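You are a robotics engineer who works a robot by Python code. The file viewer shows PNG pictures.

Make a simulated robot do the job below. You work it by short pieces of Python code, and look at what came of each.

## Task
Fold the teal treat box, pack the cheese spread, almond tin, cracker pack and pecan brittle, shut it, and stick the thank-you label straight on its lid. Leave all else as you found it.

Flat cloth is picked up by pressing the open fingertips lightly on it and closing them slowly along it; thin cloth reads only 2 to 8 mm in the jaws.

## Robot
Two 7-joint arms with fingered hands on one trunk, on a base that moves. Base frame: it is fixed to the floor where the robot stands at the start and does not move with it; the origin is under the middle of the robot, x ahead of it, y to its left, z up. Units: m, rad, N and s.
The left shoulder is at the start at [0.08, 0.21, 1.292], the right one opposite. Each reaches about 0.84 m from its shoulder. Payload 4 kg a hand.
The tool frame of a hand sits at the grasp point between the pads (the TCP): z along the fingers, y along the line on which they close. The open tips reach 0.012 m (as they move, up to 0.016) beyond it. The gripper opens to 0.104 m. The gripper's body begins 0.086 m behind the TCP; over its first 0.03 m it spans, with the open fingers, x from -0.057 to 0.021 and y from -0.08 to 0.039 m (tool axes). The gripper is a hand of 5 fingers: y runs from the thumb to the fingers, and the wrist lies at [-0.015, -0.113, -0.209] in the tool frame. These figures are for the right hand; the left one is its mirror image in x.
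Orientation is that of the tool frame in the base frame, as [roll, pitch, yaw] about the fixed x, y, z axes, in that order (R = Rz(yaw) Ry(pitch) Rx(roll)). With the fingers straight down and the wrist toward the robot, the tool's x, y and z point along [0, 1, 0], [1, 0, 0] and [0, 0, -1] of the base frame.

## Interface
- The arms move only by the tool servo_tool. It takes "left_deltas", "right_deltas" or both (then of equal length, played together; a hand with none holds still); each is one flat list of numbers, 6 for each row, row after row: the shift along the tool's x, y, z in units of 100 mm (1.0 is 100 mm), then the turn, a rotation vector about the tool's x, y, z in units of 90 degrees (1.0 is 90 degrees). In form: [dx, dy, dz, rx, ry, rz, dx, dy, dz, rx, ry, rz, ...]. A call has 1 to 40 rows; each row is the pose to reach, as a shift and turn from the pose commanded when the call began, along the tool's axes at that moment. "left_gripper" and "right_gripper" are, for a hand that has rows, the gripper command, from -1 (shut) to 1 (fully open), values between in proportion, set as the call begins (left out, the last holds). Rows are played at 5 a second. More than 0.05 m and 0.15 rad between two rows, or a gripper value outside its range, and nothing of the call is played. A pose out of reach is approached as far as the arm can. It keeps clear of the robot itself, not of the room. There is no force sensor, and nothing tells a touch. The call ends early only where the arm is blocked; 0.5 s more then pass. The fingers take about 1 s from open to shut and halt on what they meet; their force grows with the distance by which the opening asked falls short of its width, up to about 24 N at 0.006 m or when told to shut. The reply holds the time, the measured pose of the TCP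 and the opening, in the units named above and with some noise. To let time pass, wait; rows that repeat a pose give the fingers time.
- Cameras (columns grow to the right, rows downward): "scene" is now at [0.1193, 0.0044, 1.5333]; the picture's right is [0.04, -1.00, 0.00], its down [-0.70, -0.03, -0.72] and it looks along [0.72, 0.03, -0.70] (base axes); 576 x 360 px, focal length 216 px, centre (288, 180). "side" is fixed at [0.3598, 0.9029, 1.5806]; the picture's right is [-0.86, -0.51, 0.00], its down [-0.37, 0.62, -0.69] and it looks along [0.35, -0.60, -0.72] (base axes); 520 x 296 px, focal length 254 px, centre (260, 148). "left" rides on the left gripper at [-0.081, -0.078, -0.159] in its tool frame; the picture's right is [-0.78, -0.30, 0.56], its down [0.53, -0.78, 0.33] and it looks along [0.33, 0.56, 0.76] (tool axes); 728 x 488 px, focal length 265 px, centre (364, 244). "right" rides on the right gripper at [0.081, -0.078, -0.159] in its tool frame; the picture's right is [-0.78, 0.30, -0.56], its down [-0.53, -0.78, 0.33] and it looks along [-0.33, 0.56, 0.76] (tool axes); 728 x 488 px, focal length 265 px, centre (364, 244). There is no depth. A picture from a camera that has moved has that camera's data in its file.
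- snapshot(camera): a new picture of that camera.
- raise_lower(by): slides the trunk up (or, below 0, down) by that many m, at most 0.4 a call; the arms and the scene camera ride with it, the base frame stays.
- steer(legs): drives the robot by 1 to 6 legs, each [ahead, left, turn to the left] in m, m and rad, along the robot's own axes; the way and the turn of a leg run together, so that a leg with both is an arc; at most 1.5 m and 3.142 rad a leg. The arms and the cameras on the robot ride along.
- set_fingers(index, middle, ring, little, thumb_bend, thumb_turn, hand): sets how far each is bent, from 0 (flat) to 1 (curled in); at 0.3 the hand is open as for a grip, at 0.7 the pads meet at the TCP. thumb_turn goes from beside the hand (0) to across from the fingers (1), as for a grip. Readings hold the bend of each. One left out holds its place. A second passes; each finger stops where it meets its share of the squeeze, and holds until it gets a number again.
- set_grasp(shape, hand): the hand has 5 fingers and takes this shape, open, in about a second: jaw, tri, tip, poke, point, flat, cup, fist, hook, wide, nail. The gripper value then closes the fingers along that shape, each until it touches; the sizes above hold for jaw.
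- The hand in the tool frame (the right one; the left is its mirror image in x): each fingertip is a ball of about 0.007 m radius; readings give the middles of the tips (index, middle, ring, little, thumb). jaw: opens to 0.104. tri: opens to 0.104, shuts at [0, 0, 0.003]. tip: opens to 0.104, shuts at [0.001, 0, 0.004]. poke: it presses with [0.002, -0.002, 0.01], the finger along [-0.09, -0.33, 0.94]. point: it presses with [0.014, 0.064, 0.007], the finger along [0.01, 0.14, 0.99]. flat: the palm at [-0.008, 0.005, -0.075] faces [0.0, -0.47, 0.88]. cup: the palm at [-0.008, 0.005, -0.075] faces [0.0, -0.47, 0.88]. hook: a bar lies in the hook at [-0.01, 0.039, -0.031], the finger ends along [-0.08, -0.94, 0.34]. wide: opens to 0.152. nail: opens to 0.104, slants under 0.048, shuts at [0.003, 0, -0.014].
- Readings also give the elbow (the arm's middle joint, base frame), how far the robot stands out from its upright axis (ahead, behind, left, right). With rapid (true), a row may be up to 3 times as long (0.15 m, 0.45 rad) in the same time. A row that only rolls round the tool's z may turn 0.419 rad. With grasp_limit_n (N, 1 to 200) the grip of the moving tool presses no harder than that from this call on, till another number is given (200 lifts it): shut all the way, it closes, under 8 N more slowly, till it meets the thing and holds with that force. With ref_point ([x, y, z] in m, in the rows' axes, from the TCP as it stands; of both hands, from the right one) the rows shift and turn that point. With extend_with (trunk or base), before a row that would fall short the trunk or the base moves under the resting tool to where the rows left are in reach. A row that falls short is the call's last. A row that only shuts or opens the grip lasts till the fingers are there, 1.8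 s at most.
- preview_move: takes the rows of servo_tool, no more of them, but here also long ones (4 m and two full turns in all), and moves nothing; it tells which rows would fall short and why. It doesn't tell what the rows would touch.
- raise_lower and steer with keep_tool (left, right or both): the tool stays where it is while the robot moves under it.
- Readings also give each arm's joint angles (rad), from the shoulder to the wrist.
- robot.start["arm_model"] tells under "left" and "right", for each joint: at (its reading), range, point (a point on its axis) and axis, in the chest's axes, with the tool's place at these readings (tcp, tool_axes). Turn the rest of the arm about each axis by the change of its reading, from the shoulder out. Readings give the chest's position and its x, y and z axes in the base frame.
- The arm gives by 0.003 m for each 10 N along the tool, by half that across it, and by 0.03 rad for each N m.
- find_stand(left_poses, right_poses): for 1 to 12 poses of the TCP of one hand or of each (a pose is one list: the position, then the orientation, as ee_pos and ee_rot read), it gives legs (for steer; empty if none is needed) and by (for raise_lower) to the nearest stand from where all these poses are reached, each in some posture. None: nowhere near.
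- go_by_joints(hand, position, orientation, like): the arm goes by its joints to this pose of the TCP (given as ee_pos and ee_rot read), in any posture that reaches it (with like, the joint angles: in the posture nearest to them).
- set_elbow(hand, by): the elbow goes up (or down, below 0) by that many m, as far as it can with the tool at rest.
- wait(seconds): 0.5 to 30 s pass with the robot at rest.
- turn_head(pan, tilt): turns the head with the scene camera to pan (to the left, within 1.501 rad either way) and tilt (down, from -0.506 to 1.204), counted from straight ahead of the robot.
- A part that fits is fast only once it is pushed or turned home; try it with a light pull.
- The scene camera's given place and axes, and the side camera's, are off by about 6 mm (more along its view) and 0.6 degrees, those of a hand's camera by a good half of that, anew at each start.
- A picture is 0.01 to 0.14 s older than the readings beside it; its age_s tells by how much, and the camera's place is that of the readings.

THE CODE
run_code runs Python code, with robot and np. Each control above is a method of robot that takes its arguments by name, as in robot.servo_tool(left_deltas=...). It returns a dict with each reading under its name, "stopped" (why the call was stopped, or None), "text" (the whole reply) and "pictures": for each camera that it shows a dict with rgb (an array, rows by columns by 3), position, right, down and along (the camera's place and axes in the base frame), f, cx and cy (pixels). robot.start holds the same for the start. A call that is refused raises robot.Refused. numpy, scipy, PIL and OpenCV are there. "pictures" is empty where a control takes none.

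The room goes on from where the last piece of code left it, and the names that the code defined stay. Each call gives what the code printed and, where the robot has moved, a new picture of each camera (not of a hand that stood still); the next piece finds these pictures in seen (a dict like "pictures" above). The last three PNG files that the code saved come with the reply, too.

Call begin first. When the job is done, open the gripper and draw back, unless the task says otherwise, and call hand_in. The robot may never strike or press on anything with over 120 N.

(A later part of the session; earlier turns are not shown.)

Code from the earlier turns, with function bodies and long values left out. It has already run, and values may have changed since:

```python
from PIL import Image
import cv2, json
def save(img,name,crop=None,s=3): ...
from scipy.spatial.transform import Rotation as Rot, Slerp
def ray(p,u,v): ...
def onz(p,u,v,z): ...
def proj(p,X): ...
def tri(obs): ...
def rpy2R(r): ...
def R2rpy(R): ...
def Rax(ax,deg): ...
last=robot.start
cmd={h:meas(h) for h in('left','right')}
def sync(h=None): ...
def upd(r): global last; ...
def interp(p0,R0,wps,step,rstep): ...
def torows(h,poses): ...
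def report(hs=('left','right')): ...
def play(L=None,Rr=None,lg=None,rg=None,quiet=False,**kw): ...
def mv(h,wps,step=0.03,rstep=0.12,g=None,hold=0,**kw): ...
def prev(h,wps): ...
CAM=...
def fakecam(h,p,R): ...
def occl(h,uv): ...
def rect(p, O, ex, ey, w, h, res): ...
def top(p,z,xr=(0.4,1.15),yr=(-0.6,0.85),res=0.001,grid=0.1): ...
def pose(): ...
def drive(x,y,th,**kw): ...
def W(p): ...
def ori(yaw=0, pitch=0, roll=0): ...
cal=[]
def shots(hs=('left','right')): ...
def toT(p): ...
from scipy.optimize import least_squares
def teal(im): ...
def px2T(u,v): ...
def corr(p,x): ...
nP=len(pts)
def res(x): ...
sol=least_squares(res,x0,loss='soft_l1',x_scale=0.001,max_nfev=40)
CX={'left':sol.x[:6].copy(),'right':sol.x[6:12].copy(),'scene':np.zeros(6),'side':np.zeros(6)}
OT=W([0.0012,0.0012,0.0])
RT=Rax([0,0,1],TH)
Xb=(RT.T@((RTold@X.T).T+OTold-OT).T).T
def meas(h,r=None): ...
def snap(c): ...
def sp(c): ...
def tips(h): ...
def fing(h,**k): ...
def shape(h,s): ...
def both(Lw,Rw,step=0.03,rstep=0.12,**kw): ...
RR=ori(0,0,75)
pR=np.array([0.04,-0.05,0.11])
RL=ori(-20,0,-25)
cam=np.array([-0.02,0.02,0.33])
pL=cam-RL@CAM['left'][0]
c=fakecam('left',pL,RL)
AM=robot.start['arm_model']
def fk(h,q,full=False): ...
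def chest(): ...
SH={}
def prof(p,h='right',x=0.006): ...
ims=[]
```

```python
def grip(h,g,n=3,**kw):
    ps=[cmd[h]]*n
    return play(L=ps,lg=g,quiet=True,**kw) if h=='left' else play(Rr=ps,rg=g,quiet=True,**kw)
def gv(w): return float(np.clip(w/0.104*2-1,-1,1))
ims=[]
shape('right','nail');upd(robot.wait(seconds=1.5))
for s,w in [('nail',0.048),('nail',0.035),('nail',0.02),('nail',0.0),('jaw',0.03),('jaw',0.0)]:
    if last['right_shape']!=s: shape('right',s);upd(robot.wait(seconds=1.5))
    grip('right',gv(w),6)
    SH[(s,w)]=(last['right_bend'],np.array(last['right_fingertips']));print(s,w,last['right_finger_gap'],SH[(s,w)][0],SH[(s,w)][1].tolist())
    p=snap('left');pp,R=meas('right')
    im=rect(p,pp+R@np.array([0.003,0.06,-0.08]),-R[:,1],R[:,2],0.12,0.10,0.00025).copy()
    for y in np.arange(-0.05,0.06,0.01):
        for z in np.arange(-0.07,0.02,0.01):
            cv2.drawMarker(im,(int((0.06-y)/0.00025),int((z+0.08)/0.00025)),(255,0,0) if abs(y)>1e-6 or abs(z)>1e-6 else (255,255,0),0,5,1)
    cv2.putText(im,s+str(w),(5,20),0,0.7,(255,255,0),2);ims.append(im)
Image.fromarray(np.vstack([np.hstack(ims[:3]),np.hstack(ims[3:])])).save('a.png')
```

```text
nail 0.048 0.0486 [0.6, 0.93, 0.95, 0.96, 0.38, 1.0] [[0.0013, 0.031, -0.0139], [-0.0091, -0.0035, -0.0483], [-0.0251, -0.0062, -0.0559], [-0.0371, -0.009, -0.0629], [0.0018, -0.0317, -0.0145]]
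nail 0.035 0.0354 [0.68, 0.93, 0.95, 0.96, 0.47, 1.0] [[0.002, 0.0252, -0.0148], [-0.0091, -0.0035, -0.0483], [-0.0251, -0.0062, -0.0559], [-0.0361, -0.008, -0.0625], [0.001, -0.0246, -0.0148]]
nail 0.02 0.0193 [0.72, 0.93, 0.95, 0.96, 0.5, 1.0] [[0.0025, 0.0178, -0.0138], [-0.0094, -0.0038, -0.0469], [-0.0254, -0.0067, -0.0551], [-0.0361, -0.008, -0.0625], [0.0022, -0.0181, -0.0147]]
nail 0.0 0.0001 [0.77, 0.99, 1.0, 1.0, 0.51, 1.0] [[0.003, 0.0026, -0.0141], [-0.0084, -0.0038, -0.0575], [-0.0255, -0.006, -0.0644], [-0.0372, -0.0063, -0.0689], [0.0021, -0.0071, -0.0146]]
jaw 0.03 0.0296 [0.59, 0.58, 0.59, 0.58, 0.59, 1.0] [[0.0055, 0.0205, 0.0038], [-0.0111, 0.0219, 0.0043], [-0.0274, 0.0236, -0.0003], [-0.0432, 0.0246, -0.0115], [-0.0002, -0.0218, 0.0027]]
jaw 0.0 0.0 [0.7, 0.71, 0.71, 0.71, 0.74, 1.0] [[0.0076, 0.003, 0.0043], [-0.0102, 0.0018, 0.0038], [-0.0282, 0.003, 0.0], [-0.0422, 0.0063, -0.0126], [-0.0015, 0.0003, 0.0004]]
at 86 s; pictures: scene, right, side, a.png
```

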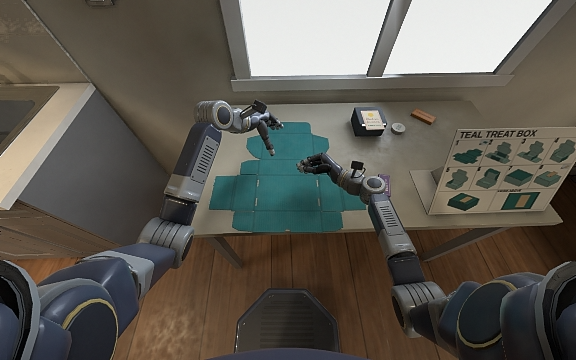

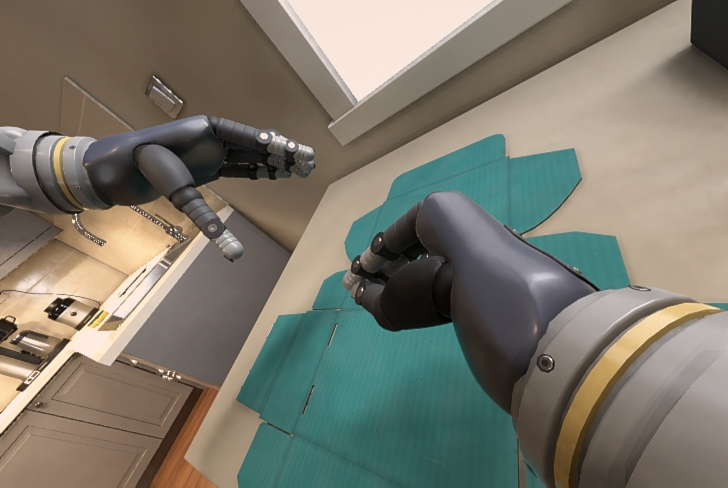

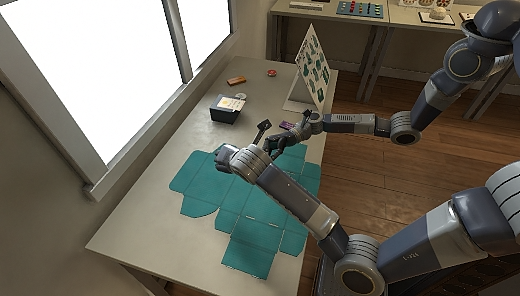

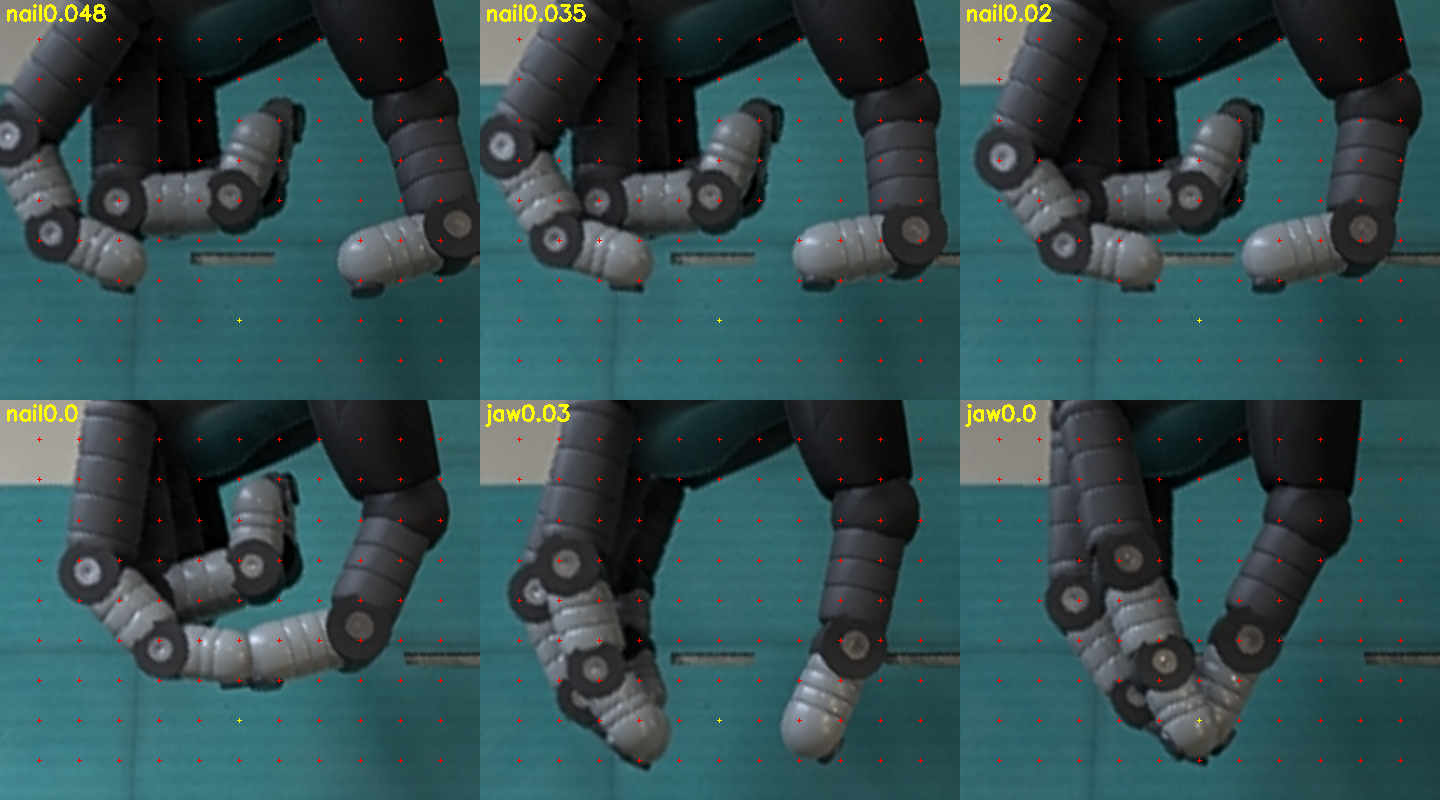

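```python
calC=[]
Vv=sol.x[12+3*nP:].reshape(-1,6)
for i,(h,p,_) in enumerate(cal): calC.append(corr(toT(p),CX[h]+Vv[i]))
# high-res profiles across creases
def line(p,a,b,wdir,wid=0.03,res=0.00025):
    a=np.array(a+(0.002,));b=np.array(b+(0.002,));L=np.linalg.norm(b-a);e=(b-a)/L;w=np.array(wdir+(0,),float)
    im=rect(p,a-w*wid/2,e,w,L,wid,res).astype(float)
    return im.mean(0),res
import scipy.signal as sg
def creases(p,a,b,wdir,wid=0.03):
    pr,res=line(p,a,b,wdir,wid);g=pr[:,1];d=cv2.GaussianBlur(g[None],(0,0),14)[0]-cv2.GaussianBlur(g[None],(0,0),3)[0]
    pk,_=sg.find_peaks(d,height=1.5);a=np.array(a);e=(np.array(b)-a)/np.linalg.norm(np.array(b)-a)
    return [(np.round(a+e*k*res,4).tolist(),round(d[k],1)) for k in pk]
for i in (0,4,8): print(i,creases(calC[i],(-0.14,0.06),(0.36,0.06),(0,1)))
for i in (2,4,8): print(i,creases(calC[i],(0,0.09),(0,0.27),(1,0)))
for i in (3,5,9): print(i,creases(calC[i],(0,-0.09),(0,-0.27),(1,0)))
for i in (0,4,8): print(i,creases(calC[i],(-0.11,0.09),(-0.11,0.17),(1,0)),creases(calC[i],(0.11,0.09),(0.11,0.17),(1,0)),creases(calC[i],(0.25,0.09),(0.25,0.17),(1,0)))
print(Xb)
Image.fromarray(top(calC[8],0.002,(-0.17,0.17),(0.08,0.31),0.00025,0.02)).save('a.png')
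Image.fromarray(top(calC[1],0.0,(-0.18,-0.06),(-0.3,0.03),0.00025,0.02)).save('b.png')
```

```text
0 [([-0.076, 0.06], np.float64(7.0)), ([0.0767, 0.06], np.float64(8.4)), ([0.1548, 0.06], np.float64(6.9)), ([0.304, 0.06], np.float64(6.8))]
4 [([-0.0763, 0.06], np.float64(6.4)), ([0.0765, 0.06], np.float64(7.9)), ([0.1545, 0.06], np.float64(6.9)), ([0.3035, 0.06], np.float64(6.7))]
8 [([-0.076, 0.06], np.float64(5.9)), ([0.077, 0.06], np.float64(7.3)), ([0.155, 0.06], np.float64(5.9)), ([0.3048, 0.06], np.float64(5.2))]
2 [([0.0, 0.0945], np.float64(1.6)), ([0.0, 0.1025], np.float64(1.6)), ([0.0, 0.1202], np.float64(6.9)), ([0.0, 0.1342], np.float64(1.6)), ([0.0, 0.1415], np.float64(2.1)), ([0.0, 0.1498], np.float64(1.5)), ([0.0, 0.1572], np.float64(1.7)), ([0.0, 0.1723], np.float64(1.6)), ([0.0, 0.1802], np.float64(1.8)), ([0.0, 0.1977], np.float64(4.2)), ([0.0, 0.2055], np.float64(4.8)), ([0.0, 0.2218], np.float64(1.6)), ([0.0, 0.2372], np.float64(2.1)), ([0.0, 0.2448], np.float64(1.6)), ([0.0, 0.2528], np.float64(1.6)), ([0.0, 0.2602], np.float64(1.6))]
4 [([0.0, 0.0948], np.float64(1.6)), ([0.0, 0.1102], np.float64(1.5)), ([0.0, 0.1202], np.float64(7.1)), ([0.0, 0.1342], np.float64(1.7)), ([0.0, 0.1417], np.float64(2.1)), ([0.0, 0.15], np.float64(1.6)), ([0.0, 0.1728], np.float64(1.7)), ([0.0, 0.1808], np.float64(1.8)), ([0.0, 0.1882], np.float64(1.8)), ([0.0, 0.198], np.float64(4.0)), ([0.0, 0.2058], np.float64(4.8)), ([0.0, 0.215], np.float64(1.5)), ([0.0, 0.2222], np.float64(1.7)), ([0.0, 0.23], np.float64(1.7)), ([0.0, 0.2378], np.float64(1.6)), ([0.0, 0.2455], np.float64(1.9)), ([0.0, 0.2535], np.float64(1.8)), ([0.0, 0.261], np.float64(2.1))]
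8 [([0.0, 0.094], np.float64(1.8)), ([0.0, 0.1198], np.float64(7.0)), ([0.0, 0.134], np.float64(2.0)), ([0.0, 0.141], np.float64(2.0)), ([0.0, 0.1495], np.float64(1.6)), ([0.0, 0.1565], np.float64(1.6)), ([0.0, 0.172], np.float64(1.8)), ([0.0, 0.1798], np.float64(1.8)), ([0.0, 0.1975], np.float64(4.3)), ([0.0, 0.2052], np.float64(4.9)), ([0.0, 0.2215], np.float64(1.7)), ([0.0, 0.229], np.float64(1.8)), ([0.0, 0.2368], np.float64(1.6)), ([0.0, 0.2445], np.float64(1.8)), ([0.0, 0.2598], np.float64(1.9))]
3 [([0.0, -0.1032], np.float64(1.5)), ([0.0, -0.1195], np.float64(4.6)), ([0.0, -0.1397], np.float64(1.5)), ([0.0, -0.1977], np.float64(2.5)), ([0.0, -0.2047], np.float64(3.8))]
5 [([0.0, -0.0958], np.float64(1.6)), ([0.0, -0.1035], np.float64(2.1)), ([0.0, -0.1198], np.float64(6.0)), ([0.0, -0.132], np.float64(1.8)), ([0.0, -0.1402], np.float64(1.9)), ([0.0, -0.1478], np.float64(1.6)), ([0.0, -0.1555], np.float64(1.9)), ([0.0, -0.163], np.float64(1.5)), ([0.0, -0.1705], np.float64(1.6)), ([0.0, -0.1782], np.float64(1.8)), ([0.0, -0.1858], np.float64(1.5)), ([0.0, -0.198], np.float64(3.1)), ([0.0, -0.205], np.float64(4.3)), ([0.0, -0.2285], np.float64(1.7)), ([0.0, -0.2595], np.float64(1.7))]
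9 [([0.0, -0.103], np.float64(2.0)), ([0.0, -0.1192], np.float64(5.2)), ([0.0, -0.1318], np.float64(1.7)), ([0.0, -0.1397], np.float64(1.5)), ([0.0, -0.1548], np.float64(1.6)), ([0.0, -0.1975], np.float64(2.5)), ([0.0, -0.2045], np.float64(3.7))]
0 [([-0.11, 0.0978], np.float64(2.0)), ([-0.11, 0.1052], np.float64(1.7)), ([-0.11, 0.117], np.float64(5.9)), ([-0.11, 0.1295], np.float64(2.2)), ([-0.11, 0.1602], np.float64(1.7))] [([0.11, 0.0955], np.float64(2.3)), ([0.11, 0.1175], np.float64(8.0)), ([0.11, 0.1312], np.float64(2.1)), ([0.11, 0.1385], np.float64(1.8)), ([0.11, 0.1468], np.float64(1.7)), ([0.11, 0.154], np.float64(2.2))] [([0.25, 0.0972], np.float64(1.6)), ([0.25, 0.1098], np.float64(6.1)), ([0.25, 0.1357], np.float64(1.9)), ([0.25, 0.151], np.float64(1.5)), ([0.25, 0.1668], np.float64(1.8))]
4 [([-0.11, 0.0975], np.float64(1.7)), ([-0.11, 0.1168], np.float64(5.2)), ([-0.11, 0.1295], np.float64(1.6))] [([0.11, 0.095], np.float64(1.9)), ([0.11, 0.1172], np.float64(7.4)), ([0.11, 0.1312], np.float64(2.1)), ([0.11, 0.1385], np.float64(1.8)), ([0.11, 0.1465], np.float64(1.9)), ([0.11, 0.154], np.float64(2.1))] [([0.25, 0.1092], np.float64(5.6)), ([0.25, 0.1275], np.float64(1.6)), ([0.25, 0.1357], np.float64(1.8)), ([0.25, 0.1435], np.float64(2.0)), ([0.25, 0.151], np.float64(1.9)), ([0.25, 0.1588], np.float64(1.8))]
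8 [([-0.11, 0.0965], np.float64(1.8)), ([-0.11, 0.1165], np.float64(5.2)), ([-0.11, 0.1288], np.float64(1.5))] [([0.11, 0.095], np.float64(1.9)), ([0.11, 0.1168], np.float64(7.2)), ([0.11, 0.1308], np.float64(1.9)), ([0.11, 0.1377], np.float64(1.7)), ([0.11, 0.146], np.float64(1.7)), ([0.11, 0.1532], np.float64(2.1)), ([0.11, 0.1612], np.float64(1.5))] [([0.25, 0.109], np.float64(5.2)), ([0.25, 0.1582], np.float64(1.5))]
[[ 0.273   0.178   0.0023]
 [ 0.2204  0.1783  0.0018]
 [ 0.1361  0.1892  0.0022]
 [ 0.0698  0.2807  0.0029]
 [-0.071   0.281   0.0028]
 [-0.1366  0.1894  0.0022]
 [ 0.041   0.1141  0.002 ]
 [-0.0399  0.1138  0.002 ]
 [ 0.0773  0.1986  0.0017]
 [-0.0773  0.1991  0.0021]
 [ 0.2989  0.1098  0.0014]
 [ 0.3685  0.0991  0.0026]
 [ 0.1566  0.1177  0.0001]
 [ 0.2726 -0.1772  0.0025]
 [ 0.2192 -0.1774  0.0026]
 [ 0.1362 -0.1887  0.0031]
 [ 0.0704 -0.2805  0.0028]
 [-0.0703 -0.2806  0.0015]
 [-0.1365 -0.1887  0.0017]
 [ 0.0414 -0.1135  0.0017]
 [-0.0395 -0.1135  0.0018]
 [ 0.0774 -0.1992  0.0023]
 [-0.0772 -0.1992  0.0019]
 [ 0.2994 -0.1094  0.0022]
 [ 0.3687 -0.0976  0.0027]
 [ 0.1551 -0.1175  0.0017]]
at 86 s; pictures: a.png, b.png
```

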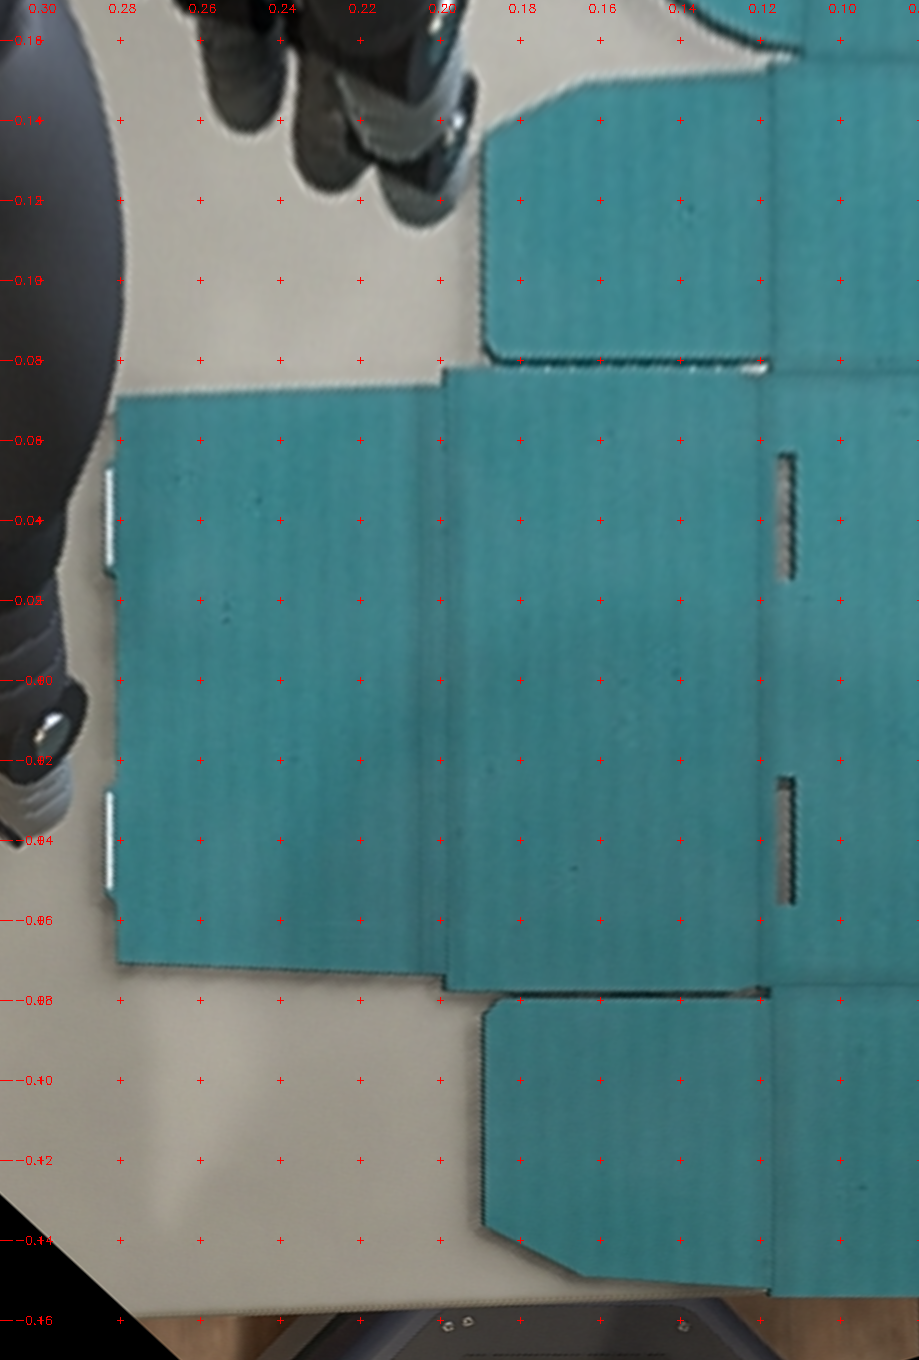

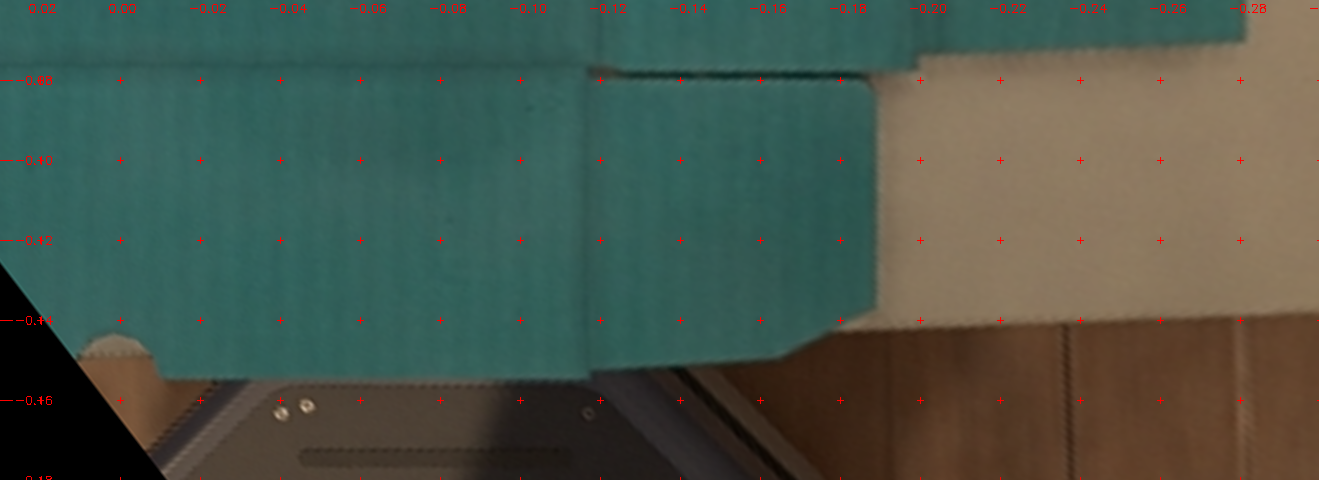

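```python
HX,HY=0.0764,0.1198
def Tm(R=np.eye(3),t=(0,0,0)):
    M=np.eye(4);M[:3,:3]=R;M[:3,3]=t;return M
# each panel: local x outward from hinge, y along hinge, z = inner face normal
def sym(pts): return pts+[(a,-b) for a,b in pts[::-1]]
def flipy(pts,s): return [(a,b*s) for a,b in pts]
cf=[(0,0.003),(0.070,0.003),(0.072,0.006),(0.072,0.060),(0.047,0.0725),(0,0.0755)]
df=[(0,0.003),(0.02,0.007),(0.04,0.024),(0.0685,0.065),(0.0685,0.118),(0,0.141)]
PAN={'base':(None,None,None,sym([(-HX,HY),(HX,HY)])),
 'F':('base',(-HX,0),180,sym([(0,0.117),(0.0777,0.117)])),
 'B':('base',(HX,0),0,sym([(0,0.117),(0.0783,0.117)])),
 'Lid':('B',(0.0783,0),0,sym([(0,0.1095),(0.1493,0.1095)])),
 'T':('Lid',(0.1493,0),0,sym([(0,0.1045),(0.056,0.1045),(0.067,0.099),(0.071,0.088)])),
 'DL':('Lid',(0,0.1095),90,flipy(df,-1)),'DR':('Lid',(0,-0.1095),-90,df),
 'BL':('B',(0,0.117),90,flipy(cf,-1)),'BR':('B',(0,-0.117),-90,cf),
 'FR':('F',(0,0.117),90,flipy(cf,-1)),'FL':('F',(0,-0.117),-90,cf)}
for s,sg_ in(('L',1),('R',-1)):
    PAN['E'+s]=('base',(0,sg_*HY),sg_*90,sym([(0,0.0775),(0.0784,0.0775)]))
    PAN['S'+s]=('E'+s,(0.0784,0),0,sym([(0,0.0735),(0.0065,0.0735)]))
    PAN['I'+s]=('S'+s,(0.0065,0),0,sym([(0,0.0735),(0.076,0.071)]))
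BX=dict(x=0,y=0,yaw=0,**{k:0 for k in PAN if k!='base'})
def frames(b):
    F={'base':Tm(Rax([0,0,1],b['yaw'])@Rax([0,1,0],b.get('tilt',0))@Rax([1,0,0],b.get('roll',0)),(b['x'],b['y'],0.001+b.get('z',0)))}
    for k,(par,o,a,_) in PAN.items():
        if par: F[k]=F[par]@Tm(Rax([0,0,1],a)@Rax([0,1,0],-b[k]),(o[0],o[1],0))
    return F
def ppt(b,k,x,y,z=0):
    return (frames(b)[k]@np.array([x,y,z,1.]))[:3]
def polys(b):
    F=frames(b)
    return {k:(F[k]@np.array([[x,y,0,1] for x,y in PAN[k][3]]).T).T[:,:3] for k in PAN}
def over(p,b=None,s=2,crop=None,hands=(),marks=(),only=None,gain=1.0):
    im=cv2.resize(np.clip(p['rgb']*gain,0,255).astype(np.uint8),None,fx=s,fy=s,interpolation=cv2.INTER_CUBIC)
    if b is not None:
        for k,Q in polys(b).items():
            if only and k not in only: continue
            for i in range(len(Q)):
                sgm=np.linspace(Q[i],Q[(i+1)%len(Q)],max(2,int(np.linalg.norm(Q[i]-Q[(i+1)%len(Q)])/0.006)))
                sgm=sgm[(sgm-p['position'])@p['along']>0.02]
                for u,v in proj(p,sgm)*s-0.5:
                    if abs(u)<1e4 and abs(v)<1e4: cv2.circle(im,(int(round(u)),int(round(v))),1,(255,60,60),-1)
    for h in hands:
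        S,_=hsph(h,*meas(h))
        for x in S:
            d=(x[:3]-p['position'])@p['along']
            if d>0.05:
                u,v=proj(p,x[:3])*s;cv2.circle(im,(int(u),int(v)),int(x[3]/d*p['f']*s),(255,255,0),1)
    for m in marks:
        u,v=proj(p,m)*s;cv2.drawMarker(im,(int(u),int(v)),(255,255,0),0,9,1)
    if crop: im=im[int(crop[1]*s):int(crop[3]*s),int(crop[0]*s):int(crop[2]*s)]
    return im
MCP=np.array([[0.006,0.0285,-0.085],[-0.011,0.032,-0.085],[-0.028,0.027,-0.087],[-0.044,0.017,-0.093],[0.008,-0.0275,-0.100]])
LNK=np.array([[0.0485,0.026,0.018],[0.053,0.028,0.018],[0.05,0.027,0.018],[0.04,0.022,0.018],[0.05,0.034,0.025]])
FN=['index','middle','ring','little','thumb']
def chain(i,tip):
    d=tip-MCP[i];D=np.linalg.norm(d);l=LNK[i];k=0.8 if i<4 else 1.6
    a=np.linspace(0,2.0,200);z=l[0]+l[1]*np.exp(1j*a)+l[2]*np.exp(1j*a*(1+k))
    j=np.argmin(abs(abs(z[:170 if i<4 else 120])-D));rot=np.conj(z[j])/abs(z[j])
    p1=l[0]*rot;p2=(l[0]+l[1]*np.exp(1j*a[j]))*rot
    e=d/D
    n=np.cross([1.,0,0],e) if i<4 else np.array([0,1.,0.3])-e*(e@[0,1.,0.3])
    n/=np.linalg.norm(n)
    return [MCP[i],MCP[i]+e*p1.real+n*p1.imag,MCP[i]+e*p2.real+n*p2.imag,tip]
def hlocal(ft):
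    S=[];N=[]
    def cap(a,b,r0,r1,name,st=0.006):
        n=max(2,int(np.linalg.norm(np.array(b)-a)/st)+1)
        for t in np.linspace(0,1,n): S.append(list(np.array(a)*(1-t)+np.array(b)*t)+[r0+(r1-r0)*t]);N.append(name)
    for i in range(5):
        c=chain(i,ft[i]);rr=[0.0095,0.0085,0.008,0.0073] if i<4 else [0.016,0.011,0.009,0.0078]
        for j in range(3): cap(c[j],c[j+1],rr[j],rr[j+1],FN[i]+str(j+1))
    for i in range(4): cap(MCP[i]+[0,-0.008,0],[MCP[i][0]*0.6-0.006,-0.04,-0.108],0.014,0.025,'palm',0.012)
    cap([-0.015,-0.052,-0.128],[-0.015,-0.113,-0.209],0.035,0.048,'wrist',0.02)
    cap([0.085,-0.083,-0.167],[0.085,-0.083,-0.168],0.026,0.026,'cam');cap([0.07,-0.085,-0.168],[0.0,-0.075,-0.16],0.012,0.012,'cam',0.015)
    return np.array(S),np.array(N)
MIR=np.array([-1,1,1.])
_hc={}
def hsph(h,p,R,ft=None):
    if ft is None:
        ft=np.array(last[h+'_fingertips'])
        if h=='left': ft=ft*MIR
    key=np.array(ft).tobytes()
    if key not in _hc: _hc[key]=hlocal(np.array(ft))
    S,N=_hc[key];S=S.copy()
    if h=='left': S[:,0]*=-1
    S[:,:3]=S[:,:3]@R.T+p
    return S,N
def pdist(Xl,poly):
    Q=np.array(poly);Q2=np.roll(Q,-1,0);E=Q2-Q
    d=Xl[:,None,:2]-Q[None];t=np.clip((d*E).sum(2)/(E*E).sum(1),0,1)
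    e=np.linalg.norm(d-t[...,None]*E,axis=2).min(1)
    cr=E[None,:,0]*d[...,1]-E[None,:,1]*d[...,0]
    ins=(cr>=-1e-9).all(1)|(cr<=1e-9).all(1)
    return np.hypot(np.where(ins,0,e),Xl[:,2])
def tabx(y): return -0.148-0.039*y
def clear(h,p,R,b,ft=None,other=None):
    S,N=hsph(h,p,R,ft);out={}
    if b is not None:
        F=frames(b)
        for k in PAN:
            Xl=(S[:,:3]-F[k][:3,3])@F[k][:3,:3]
            d=pdist(Xl,PAN[k][3])-S[:,3]-0.001
            for n in set(N[d<0.012]): out[(k,n)]=d[N==n].min()
    d=np.hypot(np.maximum(tabx(S[:,1])-S[:,0],0),np.maximum(S[:,2],0))-S[:,3]
    for n in set(N[d<0.012]): out[('table',n)]=d[N==n].min()
    if other is not None:
        S2,N2=other
        D=np.linalg.norm(S[:,None,:3]-S2[None,:,:3],axis=2)-S[:,None,3]-S2[None,:,3]
        i,j=np.unravel_index(D.argmin(),D.shape)
        if D.min()<0.04: out[('other '+N2[j],N[i])]=D.min()
    return out
def fmt(c,lim=0.006): return ' '.join('%s/%s:%.0f'%(k[0],k[1],v*1000) for k,v in sorted(c.items(),key=lambda x:x[1]) if v<lim or k[0].startswith('other'))
def ik(h,p,R,q0=None,dz=0,it=60):
    c0,C=chest();c0=c0+[0,0,dz];pt=C.T@(np.array(p)-c0);Rt=C.T@R
    q=np.array(last[h+'_joint angles'] if q0 is None else q0,float);rg=np.array(AM[h]['range']);mid=rg.mean(1);hw=(rg[:,1]-rg[:,0])/2
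    for _ in range(it):
        pp,RR_,pts,axs=fk(h,q,True)
        e=np.concatenate([pt-pp,0.25*Rot.from_matrix(Rt@RR_.T).as_rotvec()])
        J=np.vstack([np.cross(axs,pp-pts).T,0.25*axs.T])
        Ji=J.T@np.linalg.inv(J@J.T+1e-4*np.eye(6))
        u=(q-mid)/hw
        dq=Ji@e+(np.eye(7)-np.linalg.pinv(J)@J)@(-0.15*u**5)
        dq*=min(1,0.3/abs(dq).max());q=np.clip(q+dq,rg[:,0],rg[:,1])
        if abs(dq).max()<2e-3: break
    pp,RR_=fk(h,q);err=np.linalg.norm(pt-pp)+0.25*Rot.from_matrix(Rt@RR_.T).magnitude()
    return q,err,np.minimum(q-rg[:,0],rg[:,1]-q).min()
def sv(im,n): Image.fromarray(im).save(n)
shape('right','nail');upd(robot.wait(seconds=2))
sv(over(snap('left'),BX,2,hands=['right']),'a.png')
sv(over(snap('scene'),BX,3,(130,70,450,260),hands=['left','right']),'b.png')
```

```text
at 90 s; pictures: scene, right, side, a.png, b.png
```

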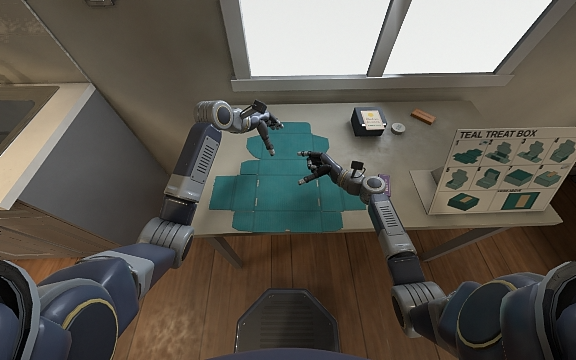

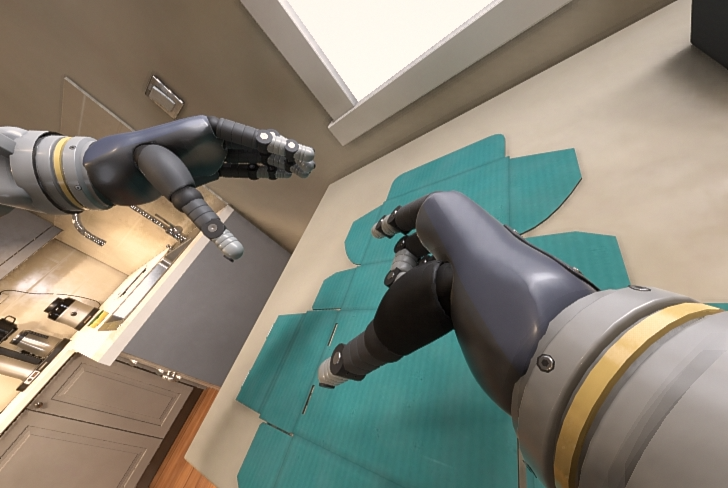

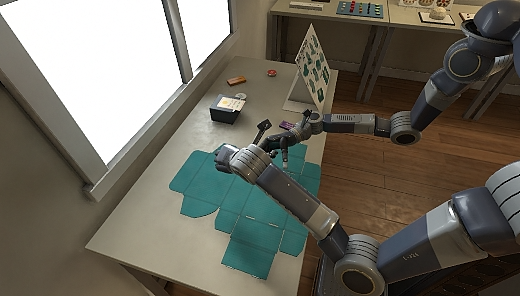

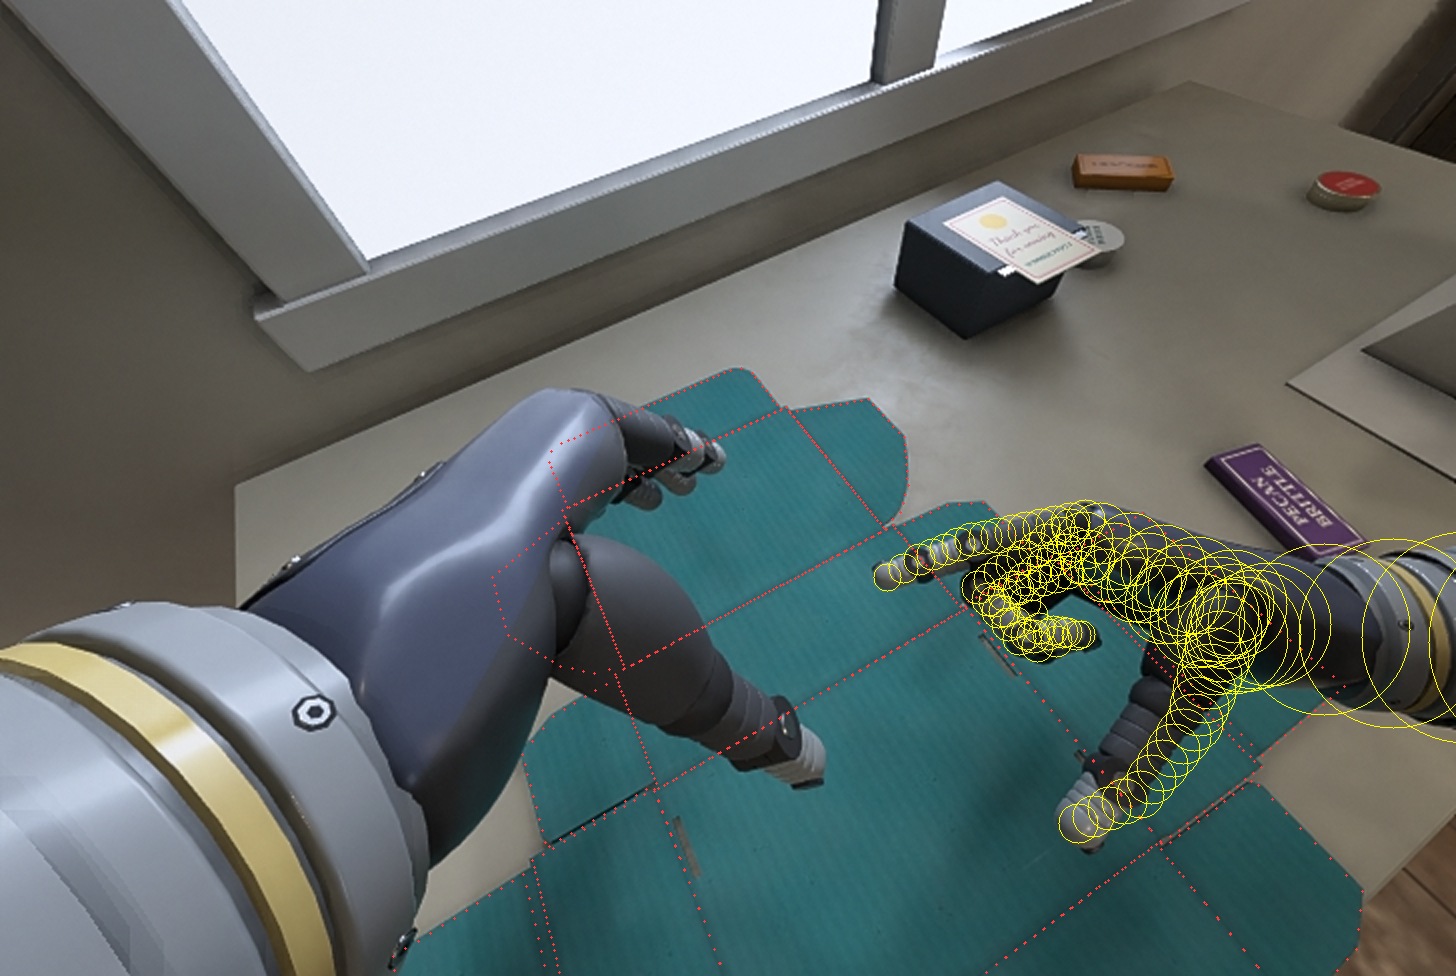

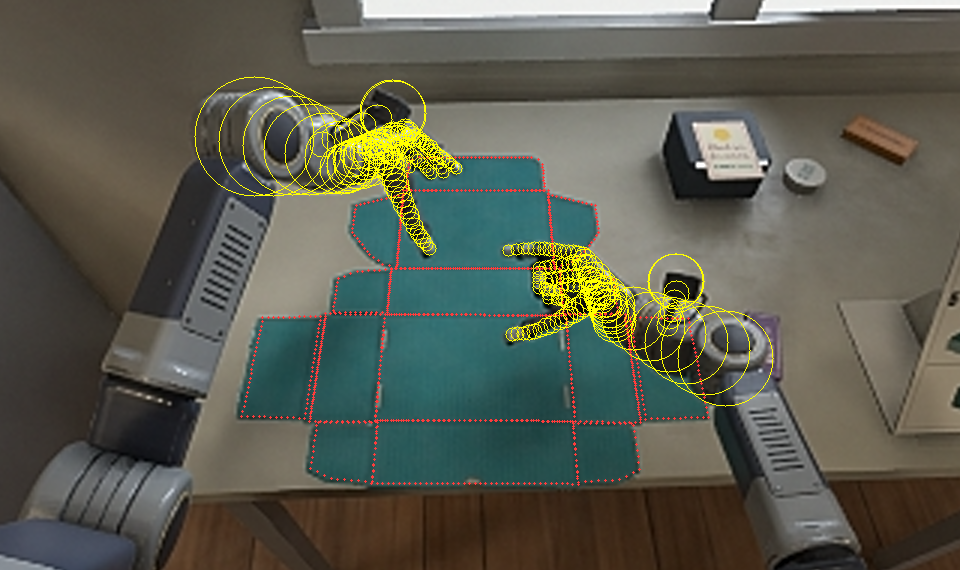

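```python
MCP[4]=[0.002,-0.0275,-0.098];_hc.clear()
both([((0.0,0.12,0.12),ori(-60,0,0))],[((-0.08,-0.14,0.14),ori(15,25,0))])
shape('left','tip');grip('right',gv(0.048),5)
fing('right',index=0.1,middle=0.15,ring=0.15,little=0.15);upd(robot.wait(seconds=3))
print(last['left_fingertips'],last['right_fingertips'],last['right_bend'])
def loc(h,i): return np.array(last[h+'_fingertips'][i])
def at(h,i,X,R,off=None):
    l=loc(h,i) if off is None else np.array(off)
    return (np.array(X,float)-R@l,R)
RLh=ori(-70,0,0);PLh=np.array([0.005,0.07,0.0115])
print('left ik',ik('left',PLh,RLh)[1:])
oth=hsph('left',PLh,RLh)
for a in [-1,20,45,70,90,110,130]:
    b=dict(BX,F=max(a,0));X=ppt(dict(BX,F=a),'F',0.068,0.07,-0.009)
    p,R=at('right',4,X,ori(15,25,0))
    print(a,X,np.round(ik('right',p,R)[1:],3),fmt(clear('right',p,R,b,other=oth)),'| L',fmt(clear('left',PLh,RLh,b)))
```

```text
left pos [0.0013 0.1194 0.1205] err mm [ 1.3 -0.6  0.5] rot err deg [-0.1  0.1 -0.1] gap 0.1038
right pos [-0.0792 -0.1387  0.1404] err mm [0.8 1.3 0.4] rot err deg [ 0.1 -0.   0.1] gap 0.0933
[[0.0004, 0.0579, 0.0027], [0.0098, -0.0047, -0.0469], [0.0247, -0.0073, -0.0543], [0.0379, -0.009, -0.0611], [-0.0005, -0.0606, 0.002]] [[0.0082, 0.0859, -0.0128], [-0.0107, 0.0762, -0.0007], [-0.0294, 0.0661, -0.0055], [-0.0442, 0.048, -0.0194], [-0.0006, -0.0317, -0.0132]] [0.1, 0.2, 0.26, 0.42, 0.39, 1.0]
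left ik (np.float64(4.0292315022918827e-07), np.float64(0.8659273005339041))
-1 [-0.1442 -0.07   -0.0092] [0.    0.678] table/thumb3:-8 F/thumb3:1 | L base/index3:-0 EL/thumb3:-0 table/index3:2 table/thumb3:2 base/thumb3:2
20 [-0.1434 -0.07    0.0158] [0.    0.631] F/thumb3:0 | L base/index3:-0 EL/thumb3:-0 table/index3:2 table/thumb3:2 base/thumb3:2
45 [-0.1308 -0.07    0.0427] [0.    0.625] F/thumb3:0 | L base/index3:-0 EL/thumb3:-0 table/index3:2 table/thumb3:2 base/thumb3:2
70 [-0.1081 -0.07    0.0618] [0.    0.681] F/thumb3:0 | L base/index3:-0 EL/thumb3:-0 table/index3:2 table/thumb3:2 base/thumb3:2
90 [-0.0854 -0.07    0.069 ] [0.    0.763] F/thumb3:0 | L base/index3:-0 EL/thumb3:-0 table/index3:2 table/thumb3:2 base/thumb3:2
110 [-0.0616 -0.07    0.068 ] [0.    0.867] F/thumb3:0 | L base/index3:-0 EL/thumb3:-0 table/index3:2 table/thumb3:2 base/thumb3:2
130 [-0.0396 -0.07    0.0589] [0.    0.957] F/thumb3:0 | L base/index3:-0 EL/thumb3:-0 F/thumb2:1 FL/thumb2:1 table/index3:2 table/thumb3:2 F/thumb1:2 base/thumb3:2 FL/thumb1:4
at 103 s; pictures: scene, right, left, side
```

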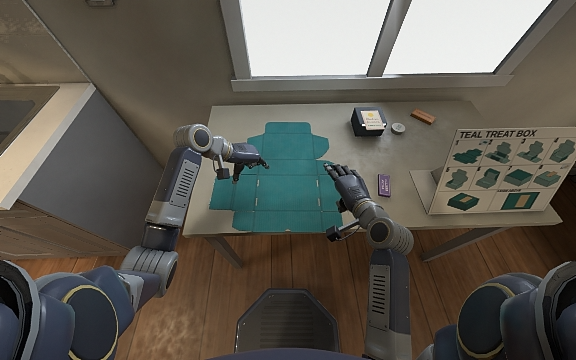

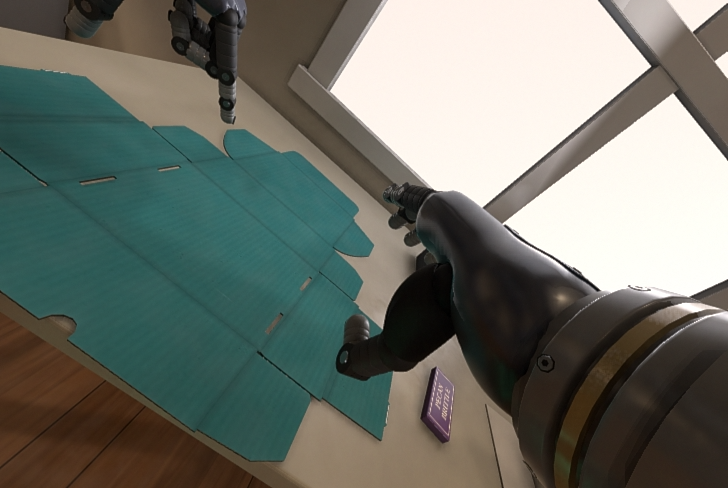

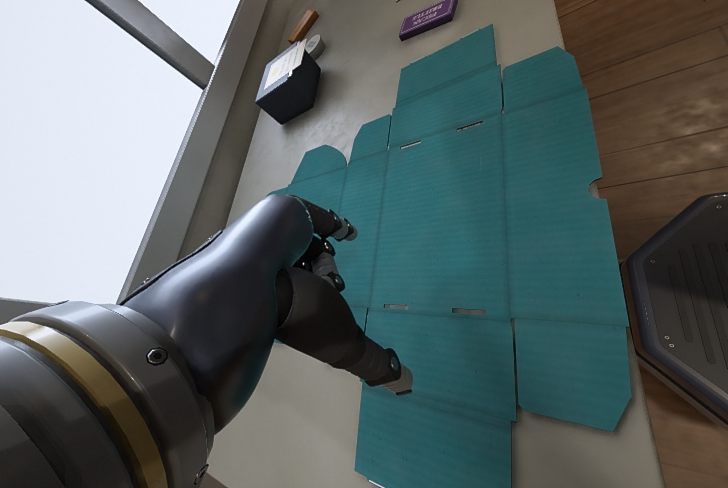

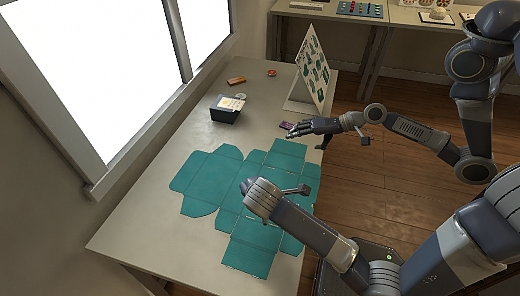

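```python
def avg(h,n=3):
    P=[];T=[];Rs=[]
    for i in range(n):
        upd(robot.wait(seconds=0.5));p,R=meas(h);P.append(p);T.append(tips(h));Rs.append(R)
    return np.mean(P,0),np.mean(T,0),Rot.from_matrix(np.array(Rs)).mean().as_matrix()
mv('left',[(PLh+[0,0,0.02],RLh)])
for z in [0.018,0.015,0.013,0.012,0.011,0.010,0.009]:
    mv('left',[((PLh[0],PLh[1],z),RLh)],step=0.005,quiet=True)
    p,T,R=avg('left',4)
    print(z,p,'idx',T[0],'th',T[4],np.degrees(Rot.from_matrix(R@RLh.T).as_rotvec()).round(2),last['left_finger_gap'])
```

```text
left pos [0.0041 0.0697 0.0306] err mm [-0.9 -0.3 -0.9] rot err deg [0.  0.2 0. ] gap 0.1041
0.018 [0.0039 0.069  0.0179] idx [0.0243 0.0148 0.0152] th [-0.0175  0.1256  0.0159] [-0.05  0.23  0.26] 0.1041
0.015 [0.0045 0.0703 0.0148] idx [0.0249 0.0161 0.012 ] th [-0.0169  0.1269  0.0128] [-0.05  0.23  0.26] 0.1041
0.013 [0.0055 0.069  0.0138] idx [0.0259 0.0149 0.0111] th [-0.016   0.1257  0.0118] [-0.05  0.23  0.26] 0.1041
0.012 [0.0043 0.0684 0.0114] idx [0.0247 0.0142 0.0087] th [-0.0171  0.125   0.0094] [-0.05  0.23  0.26] 0.1041
0.011 [0.0059 0.0694 0.0121] idx [0.0261 0.0148 0.0095] th [-0.0153  0.1249  0.011 ] [-0.02  0.24  0.26] 0.0961
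0.01 [0.0067 0.0699 0.0099] idx [0.0271 0.014  0.0081] th [-0.0131  0.1245  0.0093] [0.04 0.24 0.13] 0.0947
0.009 [0.0057 0.0681 0.0126] idx [0.0237 0.0196 0.0094] th [-0.0142  0.1204  0.0105] [-0.53 -0.06  0.23] 0.087
at 124 s; pictures: scene, left, side
```

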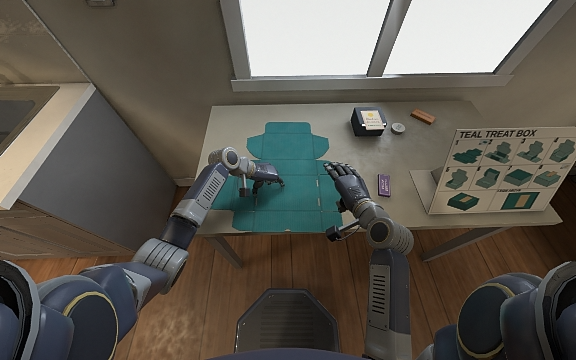

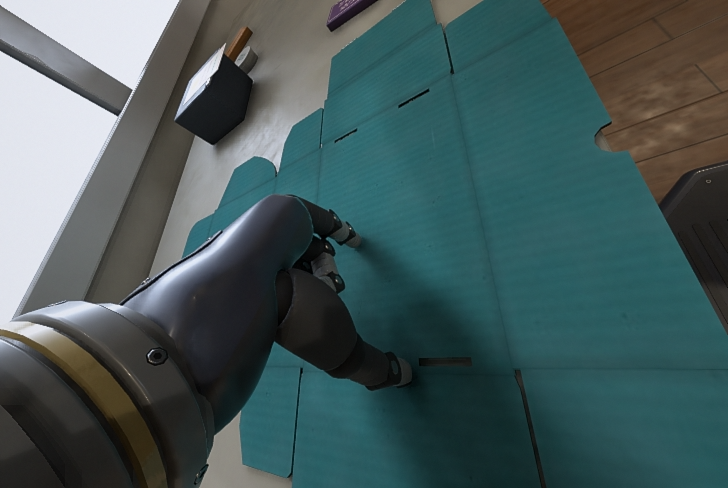

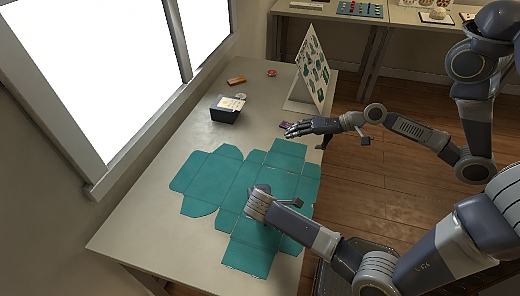

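```python
mv('left',[((PLh[0],PLh[1],0.010),RLh),((PLh[0]-0.018,PLh[1],0.010),RLh)],step=0.003)
print(tips('left')[[0,4]],last['left_bend'])
def tealmask(p):
    im=p['rgb'].astype(np.float32);return (im[...,1]-im[...,0])/(im[...,1]+im[...,0]+8)
def edgepts(b,keys=None,st=0.004):
    # outline sample points (free edges only) with outward normals
    F=frames(b);out=[]
    for k in (keys or PAN):
        Q=np.array(PAN[k][3]);c=Q.mean(0)
        for i in range(len(Q)):
            a,e=Q[i],Q[(i+1)%len(Q)];L=np.linalg.norm(e-a)
            n=np.array([e[1]-a[1],a[0]-e[0]])/L
            if n@(a-c)<0:n=-n
            m=max(1,int(L/st))
            for t in (np.arange(m)+0.5)/m:
                x=a+(e-a)*t;out.append((k,x,n))
    return out
EP=edgepts(BX);EPk=np.array([e[0] for e in EP]);EPx=np.array([e[1] for e in EP]);EPn=np.array([e[2] for e in EP])
def epw(b):
    F=frames(b);X=np.zeros((len(EP),3));Nn=np.zeros((len(EP),3))
    for k in PAN:
        m=EPk==k;X[m]=EPx[m]@F[k][:3,:2].T+F[k][:3,3];Nn[m]=EPn[m]@F[k][:3,:2].T
    return X,Nn
def rendmask(p,b,s=1):
    H,Wd=p['rgb'].shape[:2];m=np.zeros((H,Wd),np.uint8)
    for k,Q in polys(b).items():
        d=(Q-p['position'])@p['along']-0.02;C=[]
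        for i in range(len(Q)):
            j=(i+1)%len(Q)
            if d[i]>0:C.append(Q[i])
            if d[i]*d[j]<0:C.append(Q[i]+(Q[j]-Q[i])*d[i]/(d[i]-d[j]))
        if len(C)>2: cv2.fillPoly(m,[np.round((proj(p,np.array(C))-0.5)*16).astype(np.int32)],1,8,4)
    return m
def occmask(p):
    H,Wd=p['rgb'].shape[:2];m=np.zeros((H,Wd),np.uint8)
    for h in('left','right'):
        S,N=hsph(h,*meas(h));c0,C=chest();_,_,pts,_=fk(h,last[h+'_joint angles'],True);pts=pts@C.T+c0
        ex=[list(pts[a]*(1-t)+pts[b_]*t)+[0.055] for a,b_ in((5,3),(3,1)) for t in np.linspace(0,1,12)]
        for x,n in zip(np.vstack([S,ex]),list(N)+['arm']*len(ex)):
            d=(x[:3]-p['position'])@p['along']
            if np.linalg.norm(x[:3]-p['position'])<0.04 or d<0.02: continue
            u,v=proj(p,x[:3]);r=(x[3]+0.002)/d*p['f']*np.sqrt(np.linalg.norm(x[:3]-p['position'])/d)
            if abs(u)<3e3 and abs(v)<3e3 and (n not in('arm','wrist') or np.linalg.norm(x[:3]-p['position'])>0.17): cv2.circle(m,(int(u),int(v)),int(r)+1,1,-1)
        if np.linalg.norm(meas(h)[0]+meas(h)[1]@CAM[h][0]-p['position'])<0.02:
            Q=np.array([[0,315],[120,295],[210,225],[270,190],[315,200],[285,345],[225,445],[195,488],[0,488]])
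            if h=='right':Q=np.stack([728-Q[:,0],Q[:,1]],1)
            cv2.fillPoly(m,[Q.astype(np.int32)],1)
    return m
def fit(pics,keys,b=None,rngs=(14,7,4,3),verbose=True):
    b=dict(b or BX);occ=[occmask(p) for p in pics];tm=[cv2.GaussianBlur(tealmask(p),(0,0),0.7) for p in pics]
    for rg in rngs:
        X,Nn=epw(b);obs=[]
        for p,o,t in zip(pics,occ,tm):
            H,Wd=t.shape;m=rendmask(p,b)
            ok=(X-p['position'])@p['along']>0.03
            uv=proj(p,X);tg=np.cross(Nn,np.array([frames(b)[k][:3,2] for k in ['base']])[0]) if False else None
            F=frames(b);Z=np.array([F[k][:3,2] for k in EPk]);tg=proj(p,X+np.cross(Nn,Z)*0.001)-uv
            n2=np.stack([tg[:,1],-tg[:,0]],1);n2/=np.linalg.norm(n2,axis=1)[:,None]+1e-9
            sgn=np.sign(((proj(p,X+Nn*0.001)-uv)*n2).sum(1));n2*=sgn[:,None]
            r_=rg if Wd>700 else max(2,rg*0.5)
            ok&=(uv[:,0]>r_+3)&(uv[:,0]<Wd-r_-3)&(uv[:,1]>r_+3)&(uv[:,1]<H-r_-3)
            idx=np.where(ok)[0];ss=np.arange(-r_-1,r_+1.01,0.5)
            if not len(idx): obs.append((idx,0,0));continue
            G=(uv[idx,None]+ss[None,:,None]*n2[idx,None]-0.5).astype(np.float32)
            smp=lambda im:cv2.remap(im,G[...,0],G[...,1],cv2.INTER_LINEAR)
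            M=smp(m.astype(np.float32));T=np.clip(smp(t),-0.05,0.25);O=smp(o.astype(np.float32))
            good=(M[:,ss>1.6].max(1)<0.3)&(O.max(1)<0.1)
            g=T[:,:-4]-T[:,4:];j=g.argmax(1);good&=(g.max(1)>0.07)&(j>0)&(j<g.shape[1]-1)
            jj=np.clip(j,1,g.shape[1]-2);ar=np.arange(len(j));a,c,d=g[ar,jj-1],g[ar,jj],g[ar,jj+1]
            off=ss[jj+2]+0.5*np.clip((a-d)/(2*(a-2*c+d)-1e-9),-1,1)
            obs.append((idx[good],(uv[idx]+off[:,None]*n2[idx])[good],n2[idx][good]))
        sc=np.array([0.001 if k in('x','y','z') else 1.0 for k in keys]);x0=np.array([b[k] for k in keys],float)
        def f(x):
            X,_=epw(dict(b,**dict(zip(keys,x0+x*sc))))
            return np.concatenate([((proj(p,X[i])-u)*n).sum(1)*(1 if p['rgb'].shape[1]>700 else 0.6) for p,(i,u,n) in zip(pics,obs) if len(i)]+[x*0.1])
        s=least_squares(f,np.zeros(len(keys)),loss='cauchy',f_scale=max(1,rg/4),diff_step=None,max_nfev=15)
        b.update(dict(zip(keys,[float(v) for v in x0+s.x*sc])))
    if verbose:
        sd=np.sqrt(np.diag(np.linalg.inv(s.jac.T@s.jac+1e-6*np.eye(len(keys)))))*3
        print('fit',' '.join('%s=%.1f(%.1f)'%(k,b[k]/c,e) for k,c,e in zip(keys,sc,sd)),'n',[len(o[0]) for o in obs],'med',round(np.median(abs(s.fun)),2))
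    return b
def pics4(): return [snap(c) for c in('left','right','scene','side')]
PP=pics4()
BX=fit(PP[:2],['x','y','yaw'],dict(BX,x=-0.017),rngs=(25,14,7,4))
sv(over(PP[0],BX,2),'a.png')
```

```text
left pos [-0.0113  0.0685  0.013 ] err mm [ 1.7 -1.5  3. ] rot err deg [-0.5 -0.1  0.3] gap 0.0919
[[ 0.0052  0.0219  0.0094]
 [-0.0323  0.1247  0.0103]] [0.36, 0.93, 0.95, 0.96, 0.33, 0.97]
fit x=-4.2(0.3) y=0.3(0.5) yaw=-0.1(0.1) n [266, 312] med 0.79
at 128 s; pictures: scene, left, side, a.png
```

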